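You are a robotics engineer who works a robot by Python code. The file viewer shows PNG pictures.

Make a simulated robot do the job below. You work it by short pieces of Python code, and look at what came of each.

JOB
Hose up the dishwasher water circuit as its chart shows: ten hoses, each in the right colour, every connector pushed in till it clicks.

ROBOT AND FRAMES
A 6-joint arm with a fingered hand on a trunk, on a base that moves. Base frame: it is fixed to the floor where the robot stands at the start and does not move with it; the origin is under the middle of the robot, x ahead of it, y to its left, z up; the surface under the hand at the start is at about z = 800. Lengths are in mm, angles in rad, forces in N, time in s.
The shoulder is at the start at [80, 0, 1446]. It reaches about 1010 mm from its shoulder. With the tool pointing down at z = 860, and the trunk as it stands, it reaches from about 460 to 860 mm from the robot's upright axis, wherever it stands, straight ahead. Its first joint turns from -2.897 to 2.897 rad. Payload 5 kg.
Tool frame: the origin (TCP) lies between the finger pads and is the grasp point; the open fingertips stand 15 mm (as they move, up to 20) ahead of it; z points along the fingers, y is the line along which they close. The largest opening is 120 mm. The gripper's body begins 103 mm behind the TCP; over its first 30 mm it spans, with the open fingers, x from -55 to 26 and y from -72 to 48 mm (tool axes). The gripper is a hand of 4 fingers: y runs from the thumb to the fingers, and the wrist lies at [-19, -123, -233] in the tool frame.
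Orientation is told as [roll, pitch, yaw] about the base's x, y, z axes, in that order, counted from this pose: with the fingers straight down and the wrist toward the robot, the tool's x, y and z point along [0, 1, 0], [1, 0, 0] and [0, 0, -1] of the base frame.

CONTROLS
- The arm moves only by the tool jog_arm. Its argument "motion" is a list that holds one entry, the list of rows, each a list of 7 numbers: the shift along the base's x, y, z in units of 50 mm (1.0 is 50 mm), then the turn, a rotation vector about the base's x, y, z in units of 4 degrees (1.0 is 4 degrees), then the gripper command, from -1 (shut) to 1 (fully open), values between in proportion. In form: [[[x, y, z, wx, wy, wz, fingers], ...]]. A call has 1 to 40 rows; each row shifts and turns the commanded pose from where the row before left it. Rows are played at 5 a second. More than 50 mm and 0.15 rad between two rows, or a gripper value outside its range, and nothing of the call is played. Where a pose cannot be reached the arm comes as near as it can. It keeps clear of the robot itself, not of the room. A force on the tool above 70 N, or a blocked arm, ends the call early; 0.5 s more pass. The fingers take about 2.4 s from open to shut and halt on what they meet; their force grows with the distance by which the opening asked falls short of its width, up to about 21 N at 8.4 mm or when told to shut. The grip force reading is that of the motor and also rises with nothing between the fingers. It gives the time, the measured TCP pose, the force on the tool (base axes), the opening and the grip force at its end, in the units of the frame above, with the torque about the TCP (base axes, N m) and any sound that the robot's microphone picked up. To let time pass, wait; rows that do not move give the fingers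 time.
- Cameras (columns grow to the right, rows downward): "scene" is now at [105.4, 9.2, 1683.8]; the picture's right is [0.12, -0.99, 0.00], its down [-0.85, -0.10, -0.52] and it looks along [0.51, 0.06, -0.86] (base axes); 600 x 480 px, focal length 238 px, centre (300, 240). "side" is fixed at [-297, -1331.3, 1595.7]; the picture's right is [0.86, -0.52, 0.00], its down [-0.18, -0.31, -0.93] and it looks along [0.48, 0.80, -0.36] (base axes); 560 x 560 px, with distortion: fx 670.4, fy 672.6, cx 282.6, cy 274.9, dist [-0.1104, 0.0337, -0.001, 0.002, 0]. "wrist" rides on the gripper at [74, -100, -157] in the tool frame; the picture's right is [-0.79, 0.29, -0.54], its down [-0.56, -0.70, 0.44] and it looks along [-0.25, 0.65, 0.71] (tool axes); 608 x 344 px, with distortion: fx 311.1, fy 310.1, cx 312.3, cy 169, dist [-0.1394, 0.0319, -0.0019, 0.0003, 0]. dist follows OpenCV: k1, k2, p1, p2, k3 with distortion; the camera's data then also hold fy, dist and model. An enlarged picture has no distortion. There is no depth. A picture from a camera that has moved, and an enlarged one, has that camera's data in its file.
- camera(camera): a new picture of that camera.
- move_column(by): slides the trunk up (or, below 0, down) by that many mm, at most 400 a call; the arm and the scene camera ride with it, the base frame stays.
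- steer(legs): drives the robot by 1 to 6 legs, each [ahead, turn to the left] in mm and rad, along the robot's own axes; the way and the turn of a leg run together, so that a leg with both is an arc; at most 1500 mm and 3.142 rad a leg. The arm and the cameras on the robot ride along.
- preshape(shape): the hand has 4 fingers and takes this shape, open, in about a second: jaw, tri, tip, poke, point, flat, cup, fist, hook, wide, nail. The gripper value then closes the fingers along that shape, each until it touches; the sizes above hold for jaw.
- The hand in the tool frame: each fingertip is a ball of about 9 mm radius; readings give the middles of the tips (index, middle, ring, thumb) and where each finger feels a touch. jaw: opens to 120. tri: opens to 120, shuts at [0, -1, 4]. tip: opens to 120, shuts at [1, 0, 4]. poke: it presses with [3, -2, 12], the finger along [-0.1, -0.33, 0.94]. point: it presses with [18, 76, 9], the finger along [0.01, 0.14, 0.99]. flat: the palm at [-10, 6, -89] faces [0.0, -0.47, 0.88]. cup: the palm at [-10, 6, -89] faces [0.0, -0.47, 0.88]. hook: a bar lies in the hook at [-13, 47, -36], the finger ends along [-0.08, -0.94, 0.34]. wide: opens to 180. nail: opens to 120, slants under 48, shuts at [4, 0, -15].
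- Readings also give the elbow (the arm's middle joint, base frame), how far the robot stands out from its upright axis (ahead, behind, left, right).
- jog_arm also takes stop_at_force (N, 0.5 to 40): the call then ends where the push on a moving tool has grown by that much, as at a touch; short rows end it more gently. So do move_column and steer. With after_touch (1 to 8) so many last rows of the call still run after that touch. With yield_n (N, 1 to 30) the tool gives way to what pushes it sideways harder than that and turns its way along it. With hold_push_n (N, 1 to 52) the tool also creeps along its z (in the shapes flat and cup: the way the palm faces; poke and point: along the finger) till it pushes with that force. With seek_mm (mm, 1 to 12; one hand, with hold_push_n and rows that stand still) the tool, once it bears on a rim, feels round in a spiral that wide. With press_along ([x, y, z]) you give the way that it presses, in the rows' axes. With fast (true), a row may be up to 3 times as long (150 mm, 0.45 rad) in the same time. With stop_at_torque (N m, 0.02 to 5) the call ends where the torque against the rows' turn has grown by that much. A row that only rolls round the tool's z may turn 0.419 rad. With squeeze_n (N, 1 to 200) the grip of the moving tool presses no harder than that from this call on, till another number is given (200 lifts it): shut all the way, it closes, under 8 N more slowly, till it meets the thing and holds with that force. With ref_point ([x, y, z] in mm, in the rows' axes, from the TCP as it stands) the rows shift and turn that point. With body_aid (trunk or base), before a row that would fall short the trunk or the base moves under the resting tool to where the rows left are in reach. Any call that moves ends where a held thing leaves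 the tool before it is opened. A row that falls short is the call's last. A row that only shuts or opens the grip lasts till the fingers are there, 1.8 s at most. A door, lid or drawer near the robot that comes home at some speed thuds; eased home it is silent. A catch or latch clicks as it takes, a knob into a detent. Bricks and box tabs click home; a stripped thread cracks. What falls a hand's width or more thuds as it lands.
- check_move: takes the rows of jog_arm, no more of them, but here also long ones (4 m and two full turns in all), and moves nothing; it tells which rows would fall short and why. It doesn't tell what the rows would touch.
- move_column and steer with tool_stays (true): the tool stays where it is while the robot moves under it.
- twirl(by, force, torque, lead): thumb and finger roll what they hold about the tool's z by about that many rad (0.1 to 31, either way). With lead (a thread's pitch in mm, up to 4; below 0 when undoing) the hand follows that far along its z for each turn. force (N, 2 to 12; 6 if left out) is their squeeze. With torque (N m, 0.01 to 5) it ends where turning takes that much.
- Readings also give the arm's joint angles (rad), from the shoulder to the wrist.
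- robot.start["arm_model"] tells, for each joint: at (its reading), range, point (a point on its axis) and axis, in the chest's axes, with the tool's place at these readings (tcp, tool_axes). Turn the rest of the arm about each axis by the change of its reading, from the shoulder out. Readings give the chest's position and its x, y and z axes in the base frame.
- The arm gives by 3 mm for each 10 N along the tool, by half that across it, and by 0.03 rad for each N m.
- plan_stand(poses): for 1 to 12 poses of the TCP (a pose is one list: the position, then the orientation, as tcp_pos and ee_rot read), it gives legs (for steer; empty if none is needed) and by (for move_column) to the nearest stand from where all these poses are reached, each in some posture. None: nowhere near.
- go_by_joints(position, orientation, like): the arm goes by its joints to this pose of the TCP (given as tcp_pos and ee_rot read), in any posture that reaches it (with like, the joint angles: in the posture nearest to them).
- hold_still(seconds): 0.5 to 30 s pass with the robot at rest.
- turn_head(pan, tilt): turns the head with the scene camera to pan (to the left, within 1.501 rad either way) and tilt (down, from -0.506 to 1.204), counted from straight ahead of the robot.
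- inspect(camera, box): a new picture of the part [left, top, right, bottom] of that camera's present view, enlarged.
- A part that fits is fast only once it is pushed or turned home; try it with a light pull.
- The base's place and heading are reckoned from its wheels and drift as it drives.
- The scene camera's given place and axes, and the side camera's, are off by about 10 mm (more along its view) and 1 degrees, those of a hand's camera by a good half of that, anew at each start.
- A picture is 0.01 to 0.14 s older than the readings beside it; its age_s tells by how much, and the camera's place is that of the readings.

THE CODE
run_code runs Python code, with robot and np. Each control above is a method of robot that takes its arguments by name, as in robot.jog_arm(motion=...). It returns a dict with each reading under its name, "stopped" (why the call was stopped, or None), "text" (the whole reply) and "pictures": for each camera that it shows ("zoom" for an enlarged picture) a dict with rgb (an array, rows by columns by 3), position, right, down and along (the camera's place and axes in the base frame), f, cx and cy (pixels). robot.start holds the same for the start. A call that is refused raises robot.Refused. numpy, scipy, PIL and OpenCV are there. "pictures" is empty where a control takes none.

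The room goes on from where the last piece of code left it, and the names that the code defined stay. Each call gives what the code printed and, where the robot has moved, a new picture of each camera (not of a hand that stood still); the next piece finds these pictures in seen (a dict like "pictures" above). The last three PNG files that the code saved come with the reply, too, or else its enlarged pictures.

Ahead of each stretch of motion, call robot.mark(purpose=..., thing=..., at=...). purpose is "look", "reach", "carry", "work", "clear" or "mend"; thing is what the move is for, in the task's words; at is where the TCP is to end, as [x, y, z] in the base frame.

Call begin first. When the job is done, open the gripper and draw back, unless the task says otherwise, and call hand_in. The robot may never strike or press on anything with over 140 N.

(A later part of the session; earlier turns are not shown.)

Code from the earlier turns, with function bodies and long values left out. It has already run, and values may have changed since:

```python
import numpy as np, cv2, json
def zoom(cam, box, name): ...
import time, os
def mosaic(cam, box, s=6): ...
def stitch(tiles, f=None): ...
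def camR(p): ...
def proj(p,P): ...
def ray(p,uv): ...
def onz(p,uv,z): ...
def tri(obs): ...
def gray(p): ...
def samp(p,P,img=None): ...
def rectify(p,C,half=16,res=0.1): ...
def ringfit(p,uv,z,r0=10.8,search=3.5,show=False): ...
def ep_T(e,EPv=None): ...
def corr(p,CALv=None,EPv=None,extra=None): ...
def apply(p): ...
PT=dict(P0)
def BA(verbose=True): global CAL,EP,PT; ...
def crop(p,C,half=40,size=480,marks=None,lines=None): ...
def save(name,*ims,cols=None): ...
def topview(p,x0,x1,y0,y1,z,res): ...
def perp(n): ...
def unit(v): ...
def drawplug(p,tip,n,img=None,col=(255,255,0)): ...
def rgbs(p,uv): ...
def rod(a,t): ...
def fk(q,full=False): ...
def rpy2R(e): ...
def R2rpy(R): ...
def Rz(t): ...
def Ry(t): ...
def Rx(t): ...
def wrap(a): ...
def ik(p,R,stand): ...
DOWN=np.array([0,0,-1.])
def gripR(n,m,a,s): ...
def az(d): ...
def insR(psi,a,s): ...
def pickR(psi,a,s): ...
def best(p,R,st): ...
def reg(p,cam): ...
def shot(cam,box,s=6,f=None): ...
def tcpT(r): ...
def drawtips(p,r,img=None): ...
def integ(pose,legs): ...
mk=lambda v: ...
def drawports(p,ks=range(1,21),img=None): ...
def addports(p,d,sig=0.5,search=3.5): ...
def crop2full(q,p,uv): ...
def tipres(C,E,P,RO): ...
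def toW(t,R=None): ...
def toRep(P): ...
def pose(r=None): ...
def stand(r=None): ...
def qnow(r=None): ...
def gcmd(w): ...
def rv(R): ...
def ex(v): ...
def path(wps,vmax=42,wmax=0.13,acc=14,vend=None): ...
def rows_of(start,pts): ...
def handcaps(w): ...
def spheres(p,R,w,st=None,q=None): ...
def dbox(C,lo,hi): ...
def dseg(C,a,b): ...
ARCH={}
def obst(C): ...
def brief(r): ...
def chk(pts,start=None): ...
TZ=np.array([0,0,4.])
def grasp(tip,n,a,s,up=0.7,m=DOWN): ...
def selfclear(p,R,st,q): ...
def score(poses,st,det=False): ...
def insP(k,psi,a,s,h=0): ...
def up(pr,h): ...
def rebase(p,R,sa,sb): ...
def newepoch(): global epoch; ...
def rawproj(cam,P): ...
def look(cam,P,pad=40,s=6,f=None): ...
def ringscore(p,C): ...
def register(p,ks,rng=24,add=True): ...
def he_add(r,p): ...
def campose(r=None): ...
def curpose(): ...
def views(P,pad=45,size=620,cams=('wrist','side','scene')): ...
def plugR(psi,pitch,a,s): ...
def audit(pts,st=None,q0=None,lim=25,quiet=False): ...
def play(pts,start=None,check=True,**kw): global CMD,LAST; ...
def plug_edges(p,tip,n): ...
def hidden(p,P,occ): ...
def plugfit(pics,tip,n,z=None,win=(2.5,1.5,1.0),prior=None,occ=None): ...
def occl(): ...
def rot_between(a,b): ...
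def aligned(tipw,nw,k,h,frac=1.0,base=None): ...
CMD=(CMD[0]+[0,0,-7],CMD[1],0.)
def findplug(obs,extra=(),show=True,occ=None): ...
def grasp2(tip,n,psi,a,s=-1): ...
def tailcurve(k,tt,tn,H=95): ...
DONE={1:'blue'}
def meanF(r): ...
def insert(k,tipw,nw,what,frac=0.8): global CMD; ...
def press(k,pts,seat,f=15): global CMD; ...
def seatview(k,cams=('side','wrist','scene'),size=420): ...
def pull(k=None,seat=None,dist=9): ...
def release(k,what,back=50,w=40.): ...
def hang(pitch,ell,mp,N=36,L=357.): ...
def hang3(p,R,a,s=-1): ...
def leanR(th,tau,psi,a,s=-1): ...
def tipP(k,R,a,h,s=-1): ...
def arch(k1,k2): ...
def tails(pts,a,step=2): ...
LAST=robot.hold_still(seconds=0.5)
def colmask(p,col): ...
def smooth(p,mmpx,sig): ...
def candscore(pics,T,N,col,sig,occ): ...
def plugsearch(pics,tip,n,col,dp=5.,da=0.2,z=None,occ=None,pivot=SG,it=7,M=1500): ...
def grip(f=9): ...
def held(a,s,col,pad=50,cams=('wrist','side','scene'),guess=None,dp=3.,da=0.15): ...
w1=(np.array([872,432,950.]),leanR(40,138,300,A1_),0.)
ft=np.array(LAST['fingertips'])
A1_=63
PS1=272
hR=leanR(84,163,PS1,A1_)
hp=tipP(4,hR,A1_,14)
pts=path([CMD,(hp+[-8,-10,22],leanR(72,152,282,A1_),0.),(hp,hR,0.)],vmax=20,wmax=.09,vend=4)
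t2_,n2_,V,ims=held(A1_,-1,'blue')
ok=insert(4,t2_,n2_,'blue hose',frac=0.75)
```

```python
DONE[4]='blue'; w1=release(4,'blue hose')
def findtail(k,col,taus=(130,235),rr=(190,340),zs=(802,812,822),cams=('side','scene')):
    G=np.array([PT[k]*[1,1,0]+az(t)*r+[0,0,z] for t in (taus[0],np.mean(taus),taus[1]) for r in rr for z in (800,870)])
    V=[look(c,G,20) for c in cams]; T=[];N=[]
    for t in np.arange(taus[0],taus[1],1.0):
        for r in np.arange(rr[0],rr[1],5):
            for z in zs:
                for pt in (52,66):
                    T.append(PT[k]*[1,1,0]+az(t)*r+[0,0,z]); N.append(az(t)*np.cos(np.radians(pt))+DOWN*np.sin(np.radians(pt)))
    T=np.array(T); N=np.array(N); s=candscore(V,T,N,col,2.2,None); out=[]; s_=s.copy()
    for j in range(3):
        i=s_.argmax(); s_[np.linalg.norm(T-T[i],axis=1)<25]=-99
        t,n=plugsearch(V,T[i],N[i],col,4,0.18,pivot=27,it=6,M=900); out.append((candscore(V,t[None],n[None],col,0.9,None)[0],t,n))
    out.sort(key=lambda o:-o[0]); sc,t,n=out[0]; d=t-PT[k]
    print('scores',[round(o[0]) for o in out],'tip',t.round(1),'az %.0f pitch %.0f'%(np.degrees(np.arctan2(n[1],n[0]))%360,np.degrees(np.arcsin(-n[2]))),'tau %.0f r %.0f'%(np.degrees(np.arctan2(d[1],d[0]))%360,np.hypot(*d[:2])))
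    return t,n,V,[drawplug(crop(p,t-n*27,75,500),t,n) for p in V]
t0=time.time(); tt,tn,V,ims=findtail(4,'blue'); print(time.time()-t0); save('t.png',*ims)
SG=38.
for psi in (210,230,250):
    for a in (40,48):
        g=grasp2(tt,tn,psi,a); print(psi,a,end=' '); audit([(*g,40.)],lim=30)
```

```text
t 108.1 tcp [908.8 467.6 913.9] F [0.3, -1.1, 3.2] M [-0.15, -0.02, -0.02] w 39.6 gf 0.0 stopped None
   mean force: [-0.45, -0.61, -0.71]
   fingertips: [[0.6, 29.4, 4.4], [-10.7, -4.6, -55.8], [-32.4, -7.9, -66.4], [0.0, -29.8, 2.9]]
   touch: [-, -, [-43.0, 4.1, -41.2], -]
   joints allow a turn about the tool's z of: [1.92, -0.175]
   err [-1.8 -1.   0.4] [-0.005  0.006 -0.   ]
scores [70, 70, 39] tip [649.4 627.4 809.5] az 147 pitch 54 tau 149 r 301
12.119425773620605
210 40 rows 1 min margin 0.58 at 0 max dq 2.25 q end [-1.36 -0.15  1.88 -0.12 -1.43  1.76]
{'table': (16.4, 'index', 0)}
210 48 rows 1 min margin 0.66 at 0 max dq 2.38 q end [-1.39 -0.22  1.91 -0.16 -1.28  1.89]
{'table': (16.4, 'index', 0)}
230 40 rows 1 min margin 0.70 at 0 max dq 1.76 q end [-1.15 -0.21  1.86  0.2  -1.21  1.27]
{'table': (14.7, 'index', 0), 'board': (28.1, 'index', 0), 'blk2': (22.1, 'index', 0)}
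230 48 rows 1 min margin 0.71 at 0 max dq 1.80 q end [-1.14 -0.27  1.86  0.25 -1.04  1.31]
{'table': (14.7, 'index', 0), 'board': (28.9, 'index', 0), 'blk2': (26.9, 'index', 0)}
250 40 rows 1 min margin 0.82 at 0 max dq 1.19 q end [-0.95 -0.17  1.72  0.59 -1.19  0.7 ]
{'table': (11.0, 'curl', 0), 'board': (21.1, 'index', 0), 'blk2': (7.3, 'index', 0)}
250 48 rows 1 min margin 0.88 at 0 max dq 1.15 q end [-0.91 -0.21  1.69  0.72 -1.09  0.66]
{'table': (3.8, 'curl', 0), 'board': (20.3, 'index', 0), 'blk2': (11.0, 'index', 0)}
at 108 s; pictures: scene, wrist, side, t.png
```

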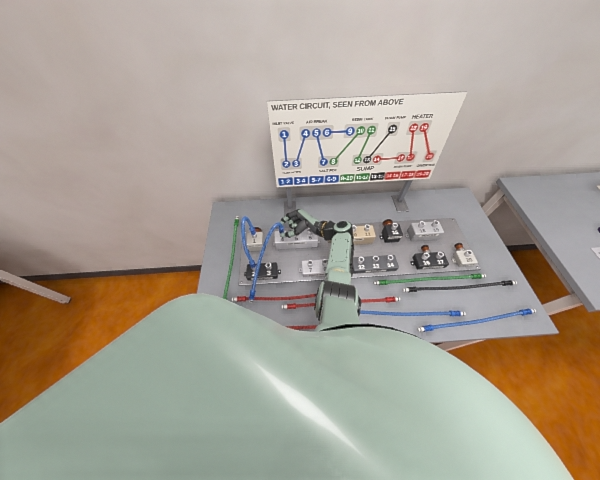

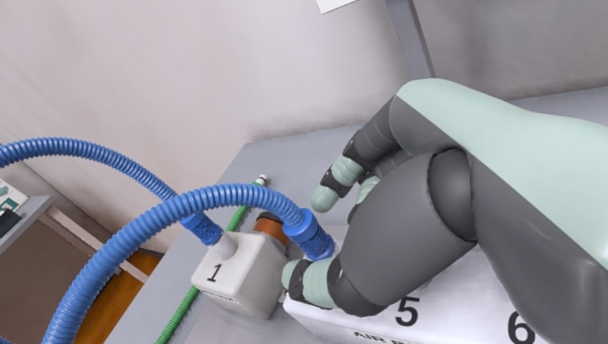

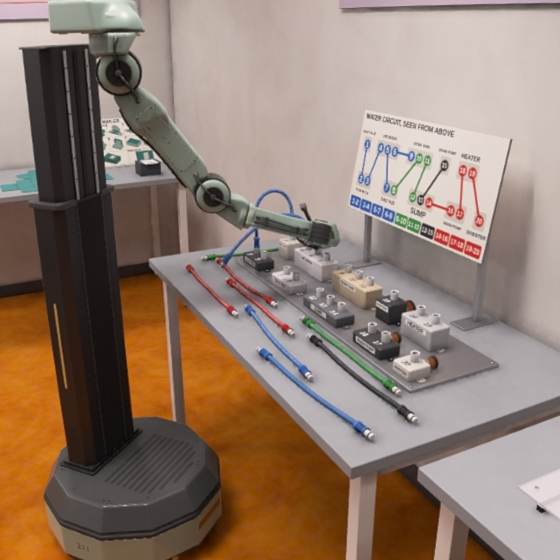

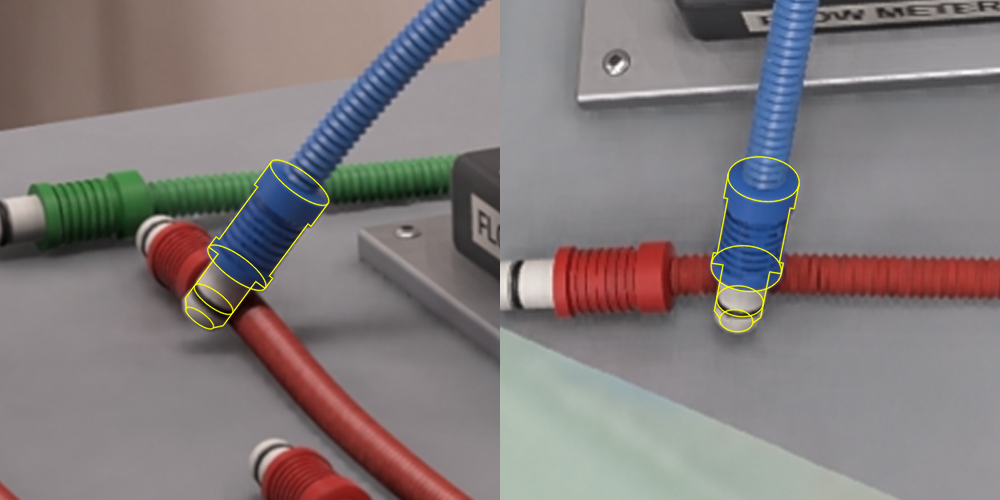

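```python
def blend(Ra,Rb,f): return ex(rv(Rb@Ra.T)*f)@Ra
A2_=44; PS2=228
gp,gR=grasp2(tt,tn,PS2,A2_); ARCH['cur']=tailcurve(4,tt,tn)
w1=(CMD[0]-CMD[1][:,2]*40+[0,0,18],CMD[1],42.)
pre=(gp-gR[:,2]*48,gR,42.)
w2=(np.array([765,440,965.]),blend(CMD[1],gR,.45),42.); w3=(np.array([665,530,905.]),blend(CMD[1],gR,.88),42.)
pts=path([CMD,w1,w2,w3,pre,(gp,gR,42.)],vmax=38,vend=4); m,wo,_=audit(pts,lim=40)
robot.mark(purpose='reach',thing='free end of the blue hose from port 4',at=toRep(gp).round().tolist())
play(pts)
def checkgrasp(tip,n,col,z=None,cams=('wrist','side','scene')):
    V=views(tip-n*30,cams=cams); t_,n_=plugsearch(V,tip,n,col,2.5,0.08,z=z,occ=occl()); p,R=curpose(); g=R.T@(t_-n_*SG-p); print('moved',(t_-tip).round(1),(n_-n).round(2),'grip point in tool',g.round(1))
    save('t.png',*[drawtips(q,LAST,drawplug(q,t_,n_)) for q in [crop(v,tip-n*30,45,450) for v in V]]); return t_,n_,g
t_,n_,g=checkgrasp(tt,tn,'blue')
```

```text
rows 18 min margin 0.42 at 0 max dq 0.27 q end [-1.17 -0.24  1.87  0.18 -1.14  1.35]
{'table': (14.2, 'index', 17), 'board': (28.7, 'index', 17), 'blk2': (25.7, 'index', 17), 'blk4': (27.9, 'curl', 0), 'ports': (8.4, 'curl', 0), 'cur': (11.2, 'thumb', 0)}
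t 112.2 tcp [669.1 610.  843.7] F [0.6, -0.6, -0.4] M [0.0, -0.01, 0.02] w 41.3 gf 0.0 stopped None
   fingertips: [[1.4, 30.4, 5.4], [-10.7, -4.6, -55.8], [-33.1, -7.8, -64.6], [-0.1, -30.8, 3.3]]
   joints allow a turn about the tool's z of: [1.571, -3.665]
   err [ 1.5 -2.7  1.9] [-0.004 -0.009  0.002]
moved [-0.7  0.3 -0.1] [-0.06  0.    0.04] grip point in tool [-0.7  0.3  8.5]
at 112 s; pictures: scene, wrist, side, t.png
```

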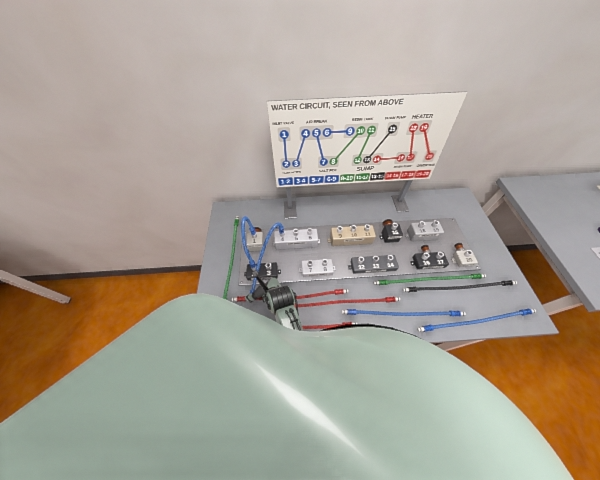

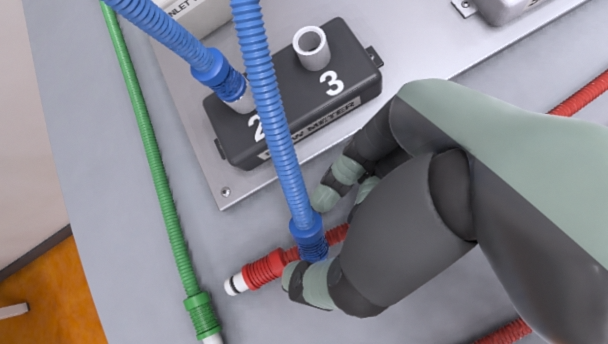

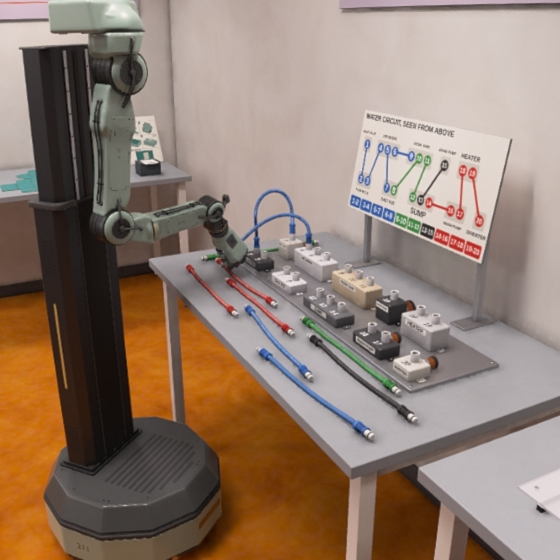

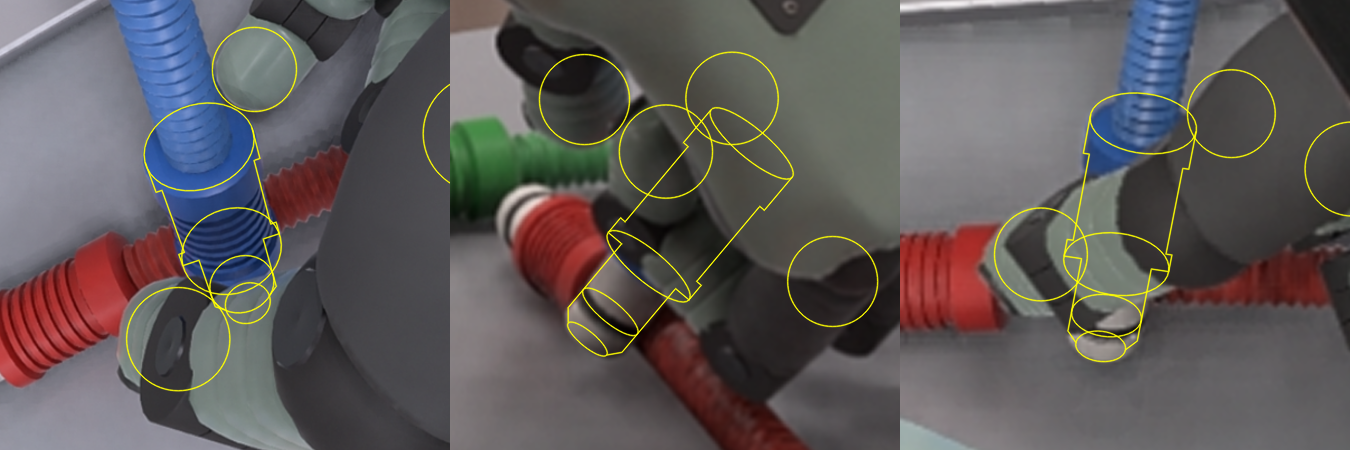

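```python
def resync(f=0.7):
    global CMD
    p,R=curpose(); CMD=(CMD[0]+f*(p-CMD[0]),blend(CMD[1],R,f*.7),CMD[2])
G0=np.array([1,-0.7,4.0])
def nudge(g,w=None,lim=1.2):
    d=g-G0
    if np.linalg.norm(d)>lim: play([(CMD[0]+CMD[1]@d,CMD[1],w or CMD[2])],check=False)
    resync()
def carry2(k,psi,a,what,h=12,lift=40):
    ARCH.pop('cur',None); c=CMD[0]; R0=CMD[1]; hp,hR=insP(k,psi,a,-1,h=20+h)
    pts=path([CMD,(c+[4,0,lift]+(hp-c)*[.08,.08,0],blend(R0,hR,.15),0.),((c+hp)/2*[1,1,0]+[0,0,hp[2]+8],blend(R0,hR,.55),0.),(hp+unit((c-hp)*[1,1,0])*7+[0,0,9],hR,0.),(hp,hR,0.)],vmax=26,wmax=.1,vend=4); audit(pts,lim=30)
    robot.mark(purpose='carry',thing='%s connector to port %d'%(what,k),at=toRep(hp).round().tolist())
    play(pts+[pts[-1]],squeeze_n=200); resync()
nudge(g,38.); sh=grip(11)
if abs(sh[0])<6:
    carry2(3,232,A2_,'blue hose')
    t2_,n2_,V,ims=held(A2_,-1,'blue'); print(t2_-PT[3]); save('t.png',*ims)
```

```text
t 112.9 tcp [669.5 614.5 840. ] F [-0.5, -0.2, 0.3] M [0.01, -0.01, 0.04] w 36.8 gf 0.1 stopped None
   fingertips: [[1.1, 27.0, 5.2], [-11.5, -5.0, -55.3], [-33.1, -7.8, -64.6], [-0.4, -29.0, 2.4]]
   joints allow a turn about the tool's z of: [1.745, -3.665]
   err [1.2 0.1 2.4] [-0.003 -0.01   0.001]
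t 114.6 tcp [669.4 614.4 840.2] F [0.8, 0.0, -0.9] M [0.03, 0.02, -0.01] w 13.0 gf 11.1 stopped None
   mean force: [0.08, -0.01, 0.18]
   fingertips: [[1.5, 13.0, 5.4], [-11.2, -5.7, -61.6], [-32.8, -7.8, -71.9], [0.8, -20.5, 2.5]]
   touch: [[0.9, 6.9, 4.1], -, -, [-0.7, -12.3, 2.5]]
   joints allow a turn about the tool's z of: [1.745, -3.665]
   err [ 0.3 -0.1  0.9] [-0.002 -0.005  0.001]
shear [ 0.7 33.5  2.9]
rows 12 min margin 0.51 at 4 max dq 0.09 q end [-1.09 -0.23  1.91 -0.07 -0.73  1.1 ]
{'table': (26.8, 'index', 0), 'blk2': (28.8, 'index', 0)}
t 117.0 tcp [749.5 555.1 929.3] F [0.4, 0.7, 0.4] M [-0.03, -0.04, 0.02] w 0.0 gf 0.0 stopped stopped in row 10: the held thing left the tool; the commanded pose is now the measured one
   fingertips: [[2.7, 6.1, 4.7], [-10.8, -3.6, -55.5], [-33.4, -7.6, -65.3], [-0.7, -11.5, 3.5]]
   joints allow a turn about the tool's z of: [1.745, -0.349]
   stopped in row 10: the held thing left the tool; the commanded pose is now the measured one
plug in tool [-19.3  -1.1  27.7] [-0.531 -0.077  0.844] a=32.2 grip pt [ 0.9  1.8 -4.4] world [750.5 560.4 896.2] [ 0.016  0.237 -0.971]
[-22.44009963  17.37642989  31.03717032]
at 118 s; pictures: scene, wrist, side, t.png
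```

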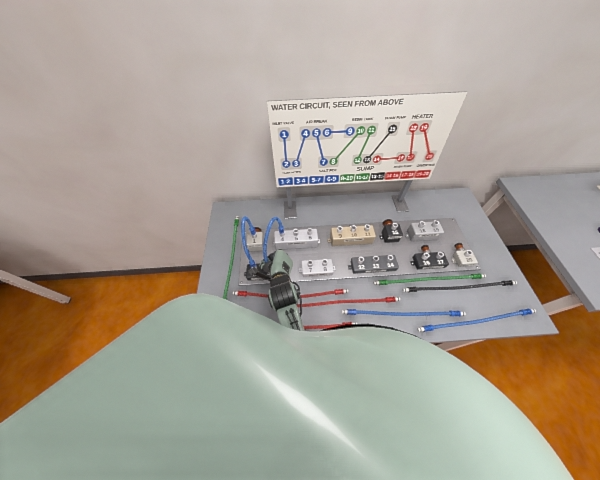

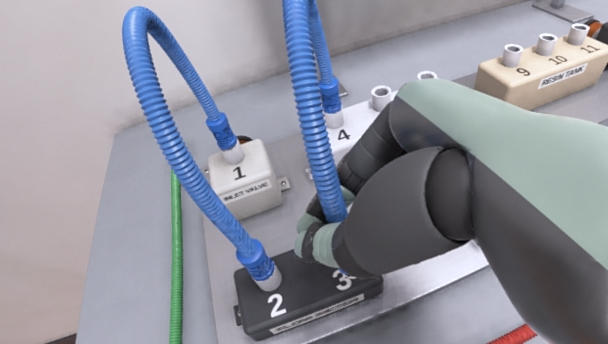

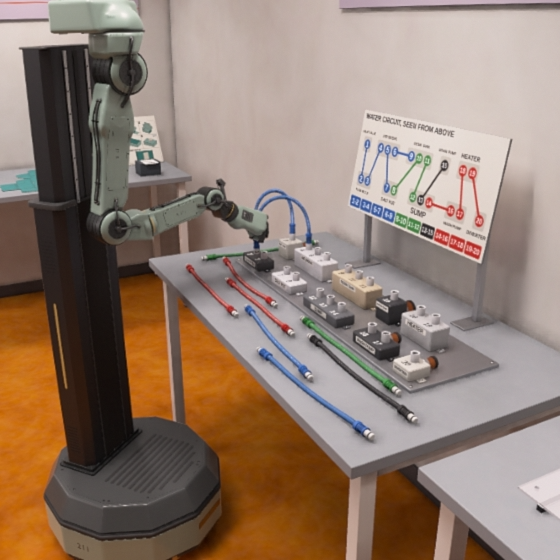

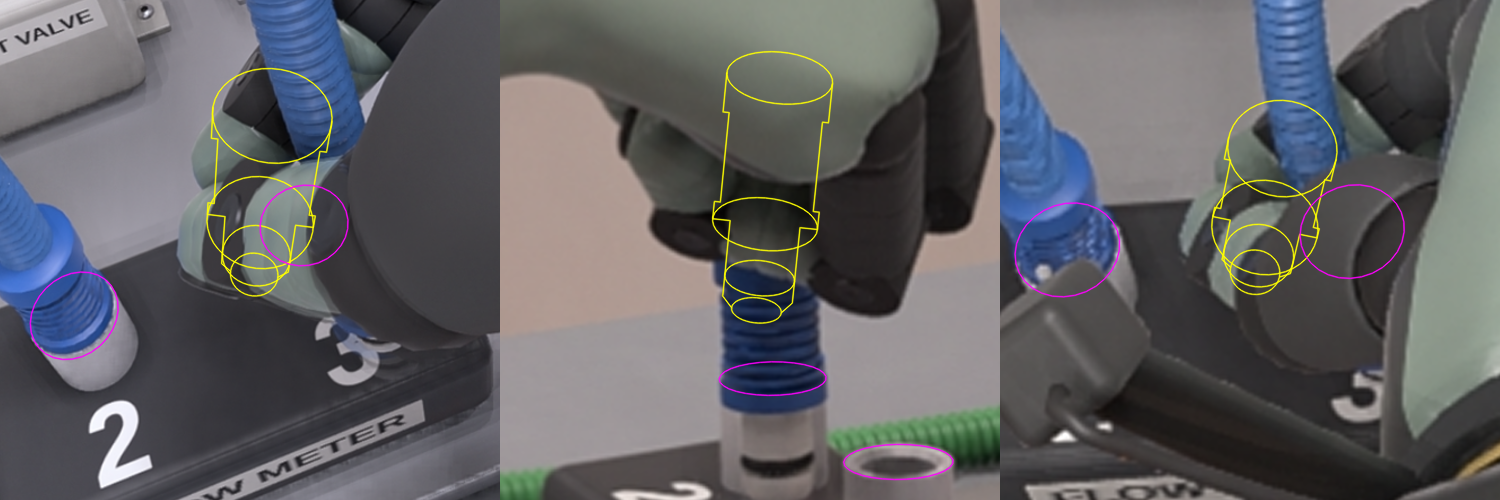

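```python
c=np.array([740,548,880.]); V=views(c,90)
save('t.png',*[drawtips(q,LAST) for q in [crop(v,c,85,620) for v in V]]); S2=look('scene',[[650,720,810],[620,230,810]],60); save('t2.png',S2)
```

```text
at 118 s; pictures: t.png, t2.png
```

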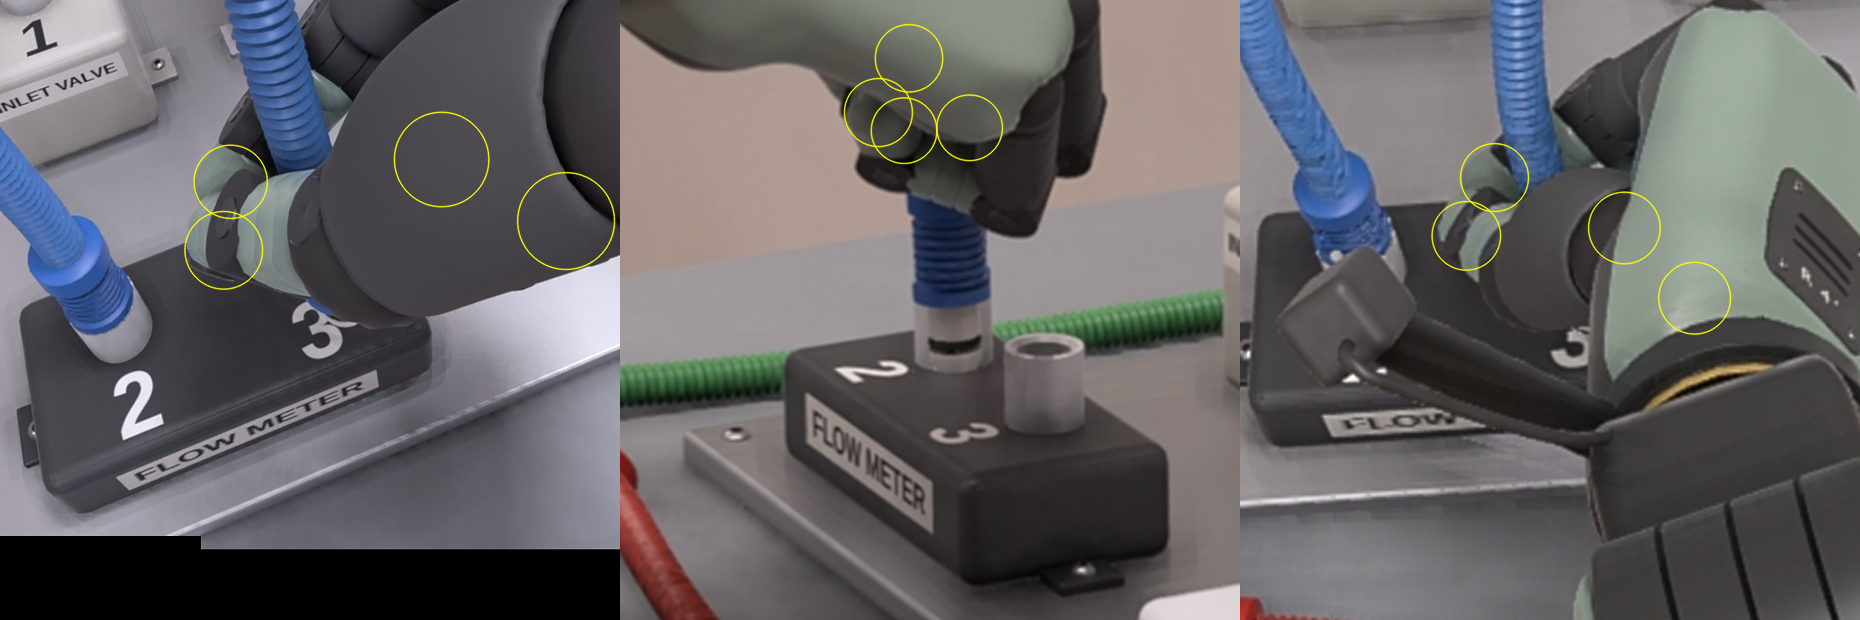

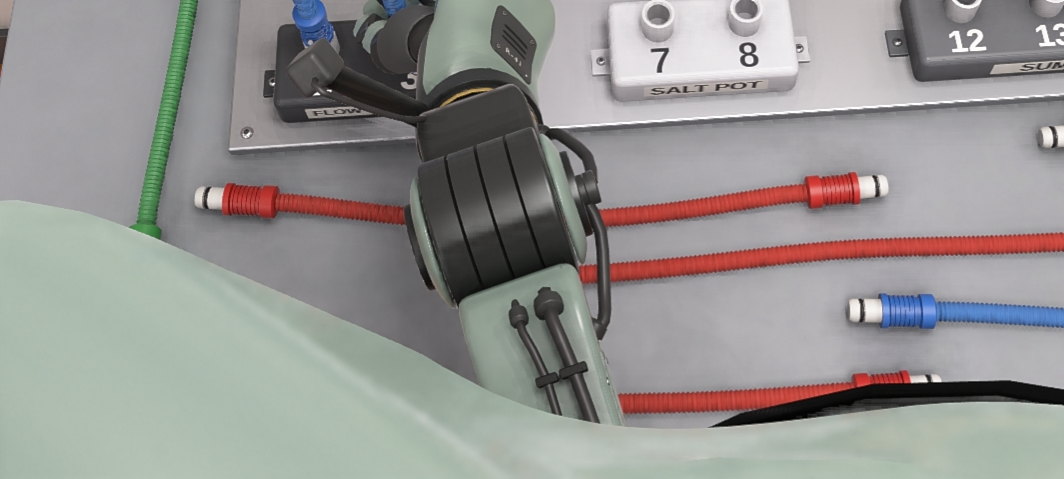

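```python
R0=CMD[1]; n_g=unit(az(160)*np.cos(np.radians(68))+DOWN*np.sin(np.radians(68))); Rg=ex(rot_between(DOWN,n_g))@insR(230,A2_,-1)
e1=(np.array([718,560,925.]),blend(R0,Rg,.5),0.); e2=(np.array([706,563,872.]),Rg,0.)
pts=path([CMD,e1,e2],vmax=14,wmax=.07,vend=4); audit(pts,lim=30)
robot.mark(purpose='mend',thing='slipped free end of the blue hose from port 4',at=toRep(e2[0]).round().tolist())
play(pts+[pts[-1]]); resync()
c=np.array([690,565,840.]); V=views(c,80)
save('t.png',*[drawtips(q,LAST) for q in [crop(v,c,75,560) for v in V]])
```

```text
rows 9 min margin 0.50 at 2 max dq 0.08 q end [-1.11 -0.23  1.94  0.05 -1.09  1.19]
{'blk2': (14.0, 'index', 8)}
t 120.0 tcp [706.8 564.7 870.2] F [-0.6, 0.3, 0.0] M [0.02, 0.0, -0.01] w 0.0 gf 21.4 stopped None
   fingertips: [[2.8, 4.6, 4.8], [-11.0, -3.4, -69.7], [-33.5, -4.9, -77.7], [-0.3, -7.0, 4.2]]
   joints allow a turn about the tool's z of: [1.396, -3.316]
   err [ 1.   1.3 -0.8] [-0.001  0.001  0.   ]
at 120 s; pictures: scene, wrist, side, t.png
```

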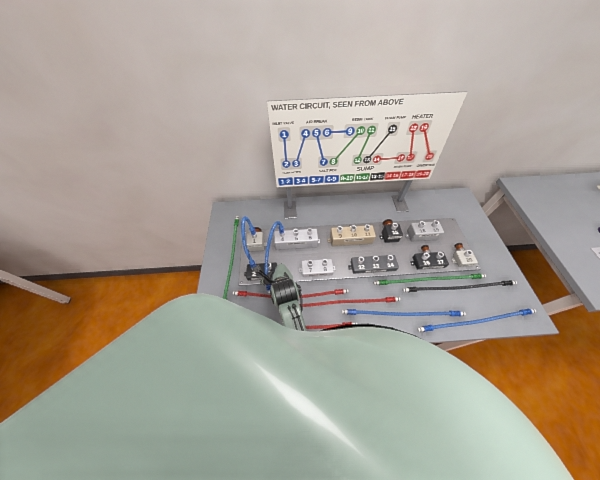

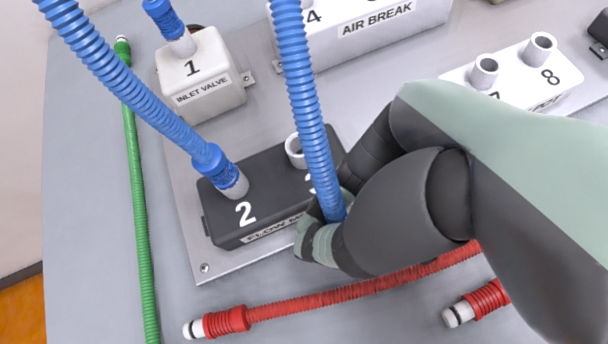

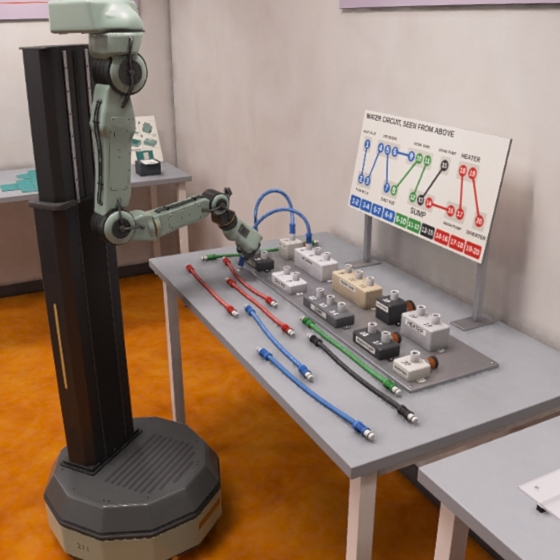

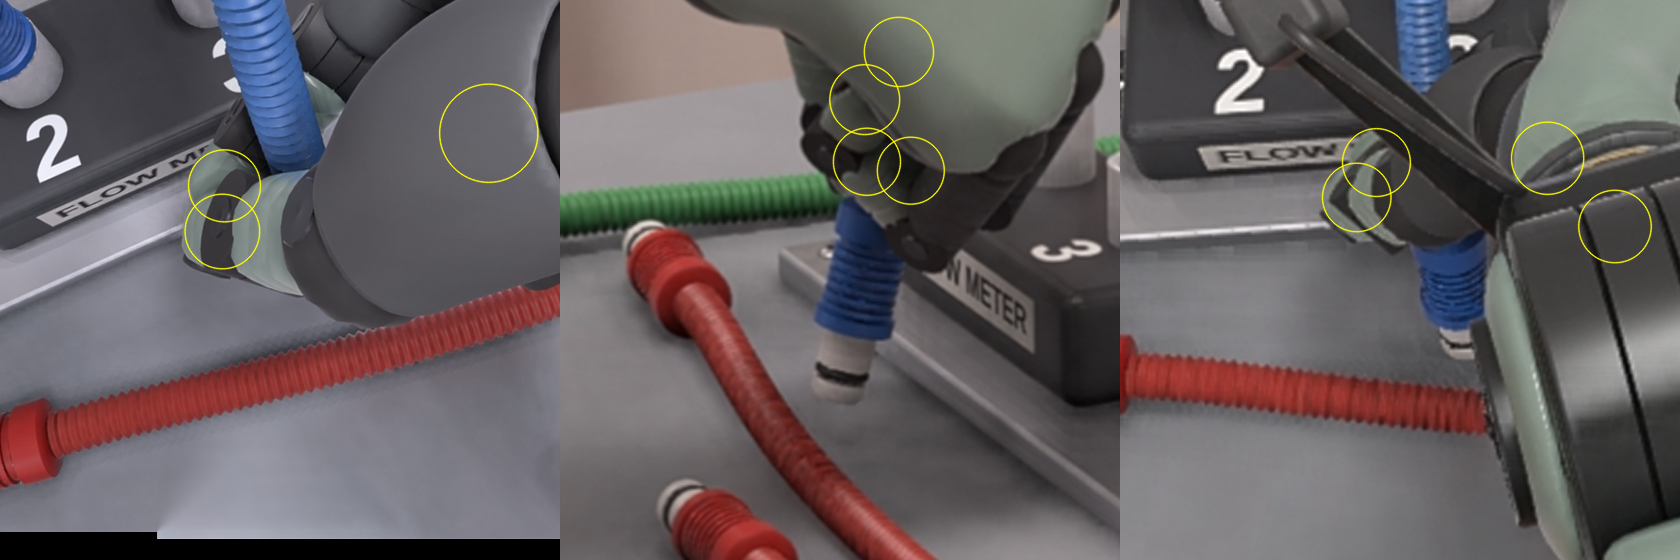

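```python
play([(CMD[0]+[0,0,-4],CMD[1],0.)],check=False); play([(CMD[0],CMD[1],44.)],check=False)
pts=path([CMD,(CMD[0]-CMD[1][:,2]*30+az(215)*22+[0,0,-12],CMD[1],44.)],vmax=14); audit(pts); play(pts+[pts[-1]]); resync()
c=np.array([685,555,830.]); V=views(c,70)
tt,tn=plugsearch(V,np.array([672,553,802.]),n_g,'blue',10,0.2,pivot=27,occ=occl()); print(tt,tn)
save('t.png',*[drawtips(q,LAST,drawplug(q,tt,tn)) for q in [crop(v,c,65,560) for v in V]])
```

```text
t 120.5 tcp [707.1 564.8 867.5] F [-0.8, 0.4, 0.2] M [0.02, -0.01, -0.02] w 0.0 gf 20.8 stopped None
   fingertips: [[2.8, 4.6, 4.8], [-11.0, -3.4, -69.7], [-33.5, -4.9, -77.7], [-0.3, -7.0, 4.2]]
   joints allow a turn about the tool's z of: [1.396, -3.316]
   err [ 1.   0.4 -0.2] [-0.001  0.002 -0.   ]
t 121.7 tcp [707.1 564.7 867.8] F [0.2, 0.1, -0.9] M [-0.01, -0.01, -0.02] w 42.7 gf 0.1 stopped None
   mean force: [0.11, 0.09, -0.01]
   fingertips: [[0.5, 30.6, 3.9], [-11.3, -5.1, -56.1], [-33.3, -7.8, -65.3], [0.3, -32.3, 4.4]]
   joints allow a turn about the tool's z of: [1.396, -3.316]
   err [1.1 0.3 0.1] [-0.002  0.001 -0.002]
rows 4 min margin 0.56 at 3 max dq 0.04 q end [-1.01 -0.3   2.01  0.11 -1.11  1.07]
{'blk2': (4.6, 'index', 0)}
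t 123.0 tcp [682.8 531.3 878.6] F [-0.4, -0.1, -0.1] M [0.02, 0.01, 0.01] w 42.7 gf 0.0 stopped None
   fingertips: [[0.5, 30.6, 3.9], [-11.3, -5.1, -56.1], [-33.3, -7.8, -65.3], [0.3, -32.3, 4.4]]
   joints allow a turn about the tool's z of: [1.222, -0.349]
   err [ 0.3 -1.   0.5] [-0.     0.001 -0.001]
[674.89781055 550.40059011 805.49972667] [-0.27857256 -0.00322799 -0.96040976]
at 123 s; pictures: scene, wrist, side, t.png
```

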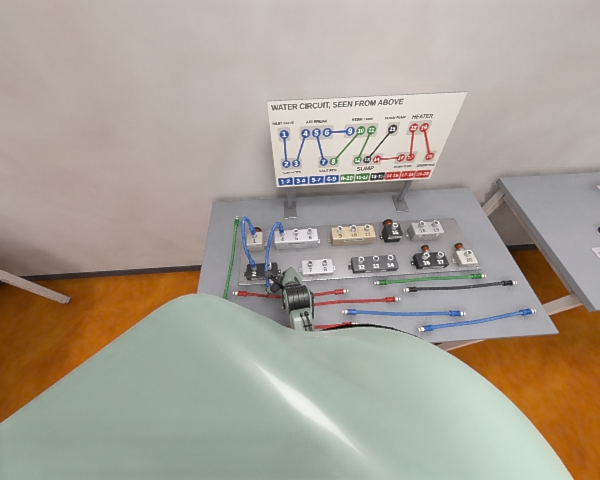

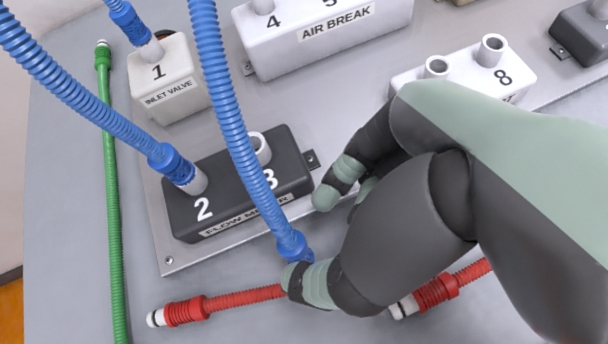

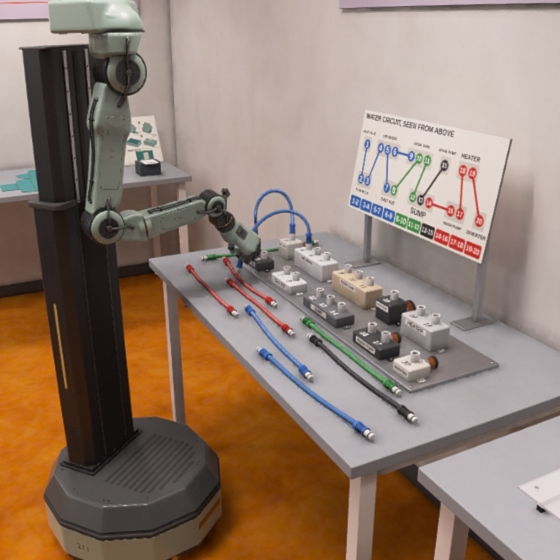

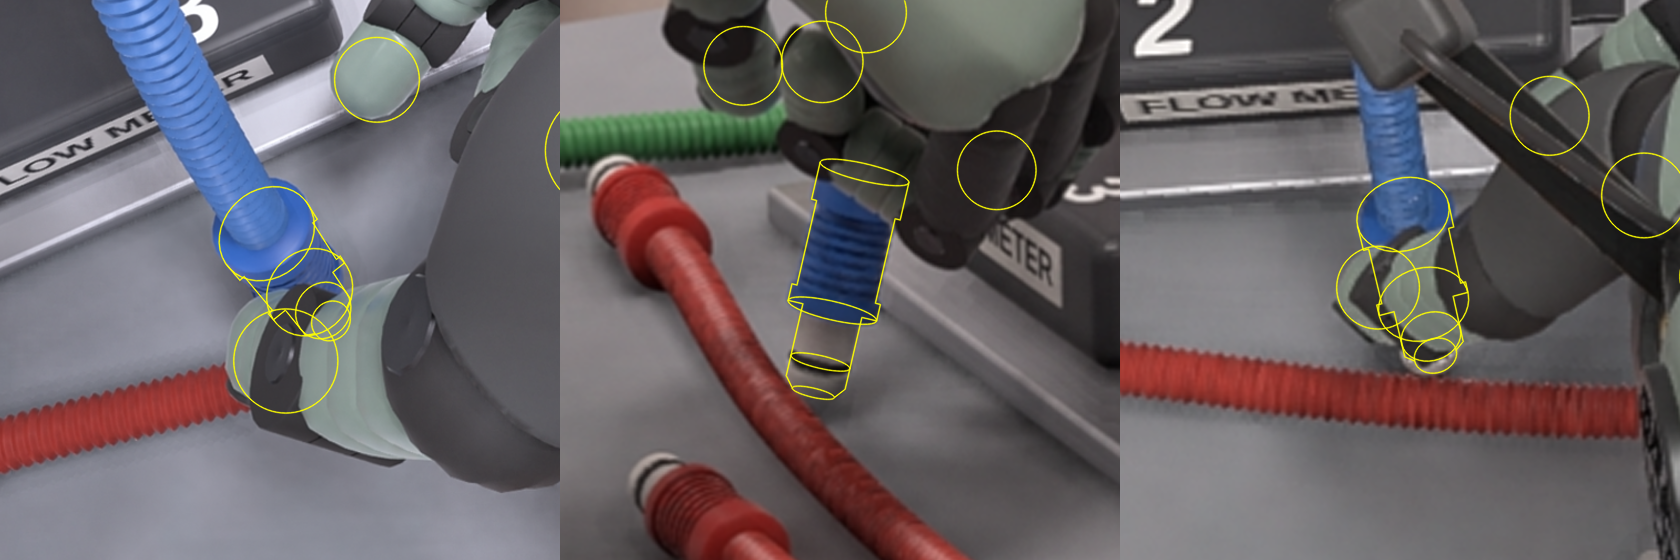

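```python
A2_=52; SG=36.
gp,gR=grasp2(tt,tn,235,A2_); gp=gp+gR@(TZ-G0)
pts=path([CMD,(gp-gR[:,2]*22,blend(CMD[1],gR,.8),42.),(gp,gR,40.)],vmax=14,vend=3); audit(pts); play(pts); resync()
t_,n_,g=checkgrasp(tt,tn,'blue')
nudge(g,36.,lim=1.5)
WG=11.
play([(CMD[0],CMD[1],WG)],check=False,squeeze_n=200); LAST=robot.hold_still(seconds=0.5); brief(LAST)
```

```text
rows 6 min margin 0.57 at 0 max dq 0.14 q end [-1.03 -0.35  1.87  0.16 -0.75  0.97]
{'table': (24.0, 'index', 5), 'board': (18.2, 'index', 5), 'blk2': (9.2, 'index', 5)}
t 124.5 tcp [683.9 547.9 840.6] F [0.1, -0.8, -0.6] M [0.0, -0.05, 0.0] w 40.0 gf 0.1 stopped None
   fingertips: [[1.0, 28.1, 5.5], [-11.3, -5.1, -56.1], [-33.3, -7.8, -65.3], [-0.1, -30.0, 3.7]]
   joints allow a turn about the tool's z of: [2.443, -0.175]
   err [-0.  -0.5 -0.5] [-0.002  0.002  0.   ]
moved [0.6 0.4 0.1] [-0.02  0.02  0.01] grip point in tool [2.1 0.3 4.2]
t 125.8 tcp [683.5 547.8 840.8] F [0.6, 0.6, 0.8] M [0.01, -0.01, 0.01] w 17.4 gf 16.1 stopped None
   mean force: [-0.17, -0.22, -0.11]
   fingertips: [[3.0, 17.1, 4.1], [-11.1, -4.6, -59.4], [-33.6, -8.5, -70.0], [0.1, -15.4, 3.1]]
   touch: [[1.4, 10.8, 4.8], -, -, [1.5, -9.8, 3.9]]
   joints allow a turn about the tool's z of: [2.443, -0.175]
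   err [-0.4 -0.1  0.1] [-0.     0.001  0.   ]
t 126.3 tcp [683.5 547.8 840.8] F [-0.8, -0.3, 0.7] M [0.01, 0.02, -0.02] w 16.9 gf 14.4 stopped None
   mean force: [0.3, -0.25, 0.05]
   fingertips: [[3.0, 17.1, 4.1], [-11.6, -4.8, -65.6], [-33.3, -6.8, -74.6], [0.1, -15.4, 3.1]]
   touch: [[2.2, 10.5, 5.3], -, -, [1.4, -9.2, 3.9]]
at 126 s; pictures: scene, wrist, side, t.png
```

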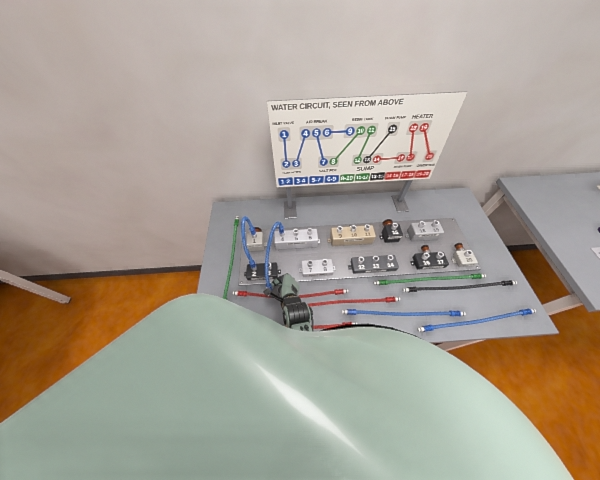

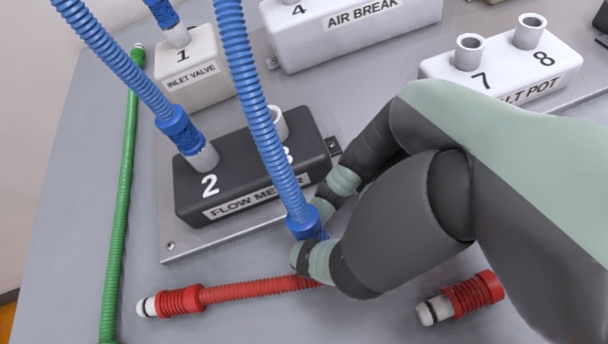

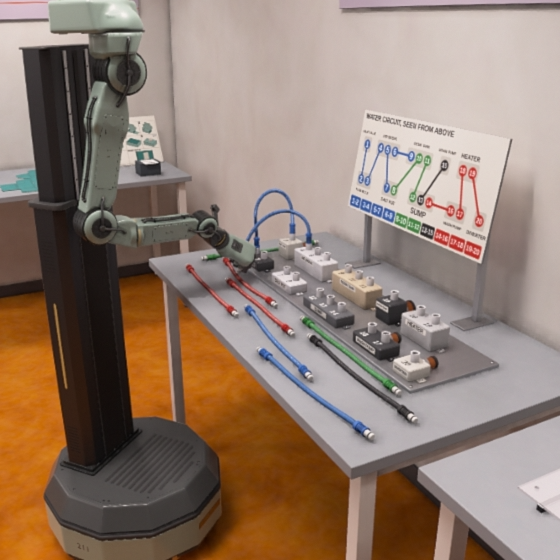

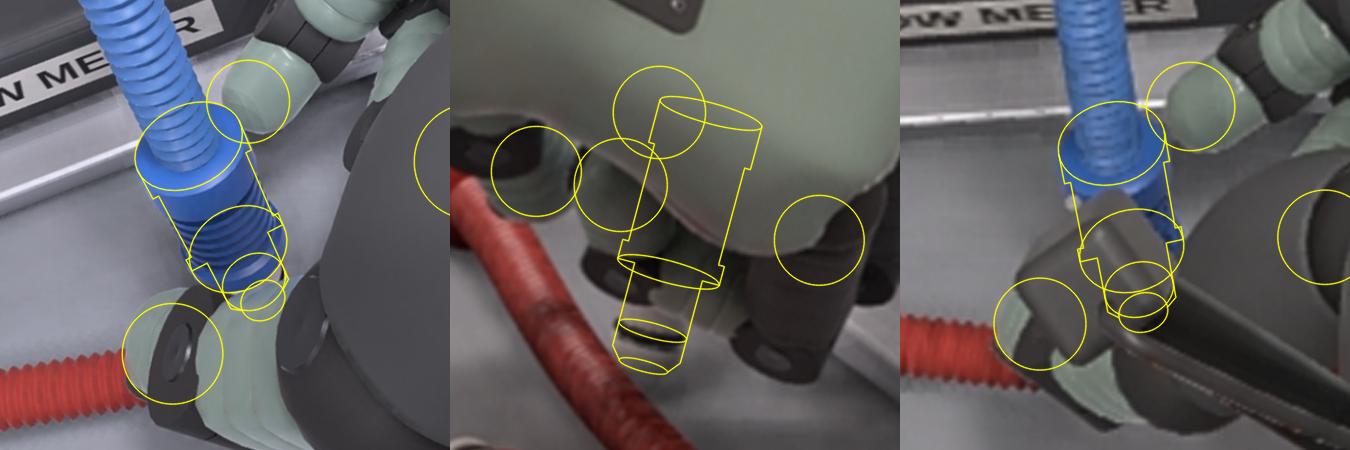

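```python
def carry2(k,psi,a,what,h=12,lift=45):
    ARCH.pop('cur',None); c=CMD[0]; R0=CMD[1]; hp,hR=insP(k,psi,a,-1,h=20+h)
    pts=path([CMD,(c+[0,0,lift]+(hp-c)*[.08,.08,0],blend(R0,hR,.2),WG),((c+hp)/2*[1,1,0]+[0,0,hp[2]+8],blend(R0,hR,.6),WG),(hp+unit((c-hp)*[1,1,0])*7+[0,0,7],hR,WG),(hp,hR,WG)],vmax=22,wmax=.09,vend=4); audit(pts,lim=30)
    robot.mark(purpose='carry',thing='%s connector to port %d'%(what,k),at=toRep(hp).round().tolist())
    play(pts+[pts[-1]]); resync()
def aligned(tipw,nw,k,h,frac=1.0,base=None):
    p,R,w=(base or CMD); D=ex(rot_between(nw,DOWN)*frac); return PT[k]+[0,0,h]+D@(p-tipw),D@R,w
carry2(3,235,A2_,'blue hose')
t2_,n2_,V,ims=held(A2_,-1,'blue'); print(t2_-PT[3]); save('t.png',*ims)
```

```text
rows 10 min margin 0.55 at 3 max dq 0.08 q end [-1.   -0.26  1.85  0.25 -0.56  0.84]
{'blk2': (19.7, 'index', 0)}
t 128.7 tcp [769.9 541.1 917.4] F [-0.6, -0.3, 0.7] M [-0.01, 0.02, 0.0] w 17.5 gf 16.0 stopped None
   fingertips: [[3.0, 17.1, 4.1], [-11.0, -2.7, -70.3], [-32.2, -4.6, -77.9], [0.1, -15.4, 3.1]]
   touch: [[1.7, 10.6, 4.8], -, -, [0.3, -9.2, 4.2]]
   joints allow a turn about the tool's z of: [2.443, 0.0]
   err [-0.7  0.6  1.5] [ 0.005 -0.001  0.004]
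plug in tool [-22.4   6.9  30.8] [-0.706  0.118  0.698] a=45.3 grip pt [3.1 2.7 5.7] world [782.2 545.9 880.6] [ 0.164  0.032 -0.986]
[ 9.26069491  2.84143313 15.42148051]
at 129 s; pictures: scene, wrist, side, t.png
```

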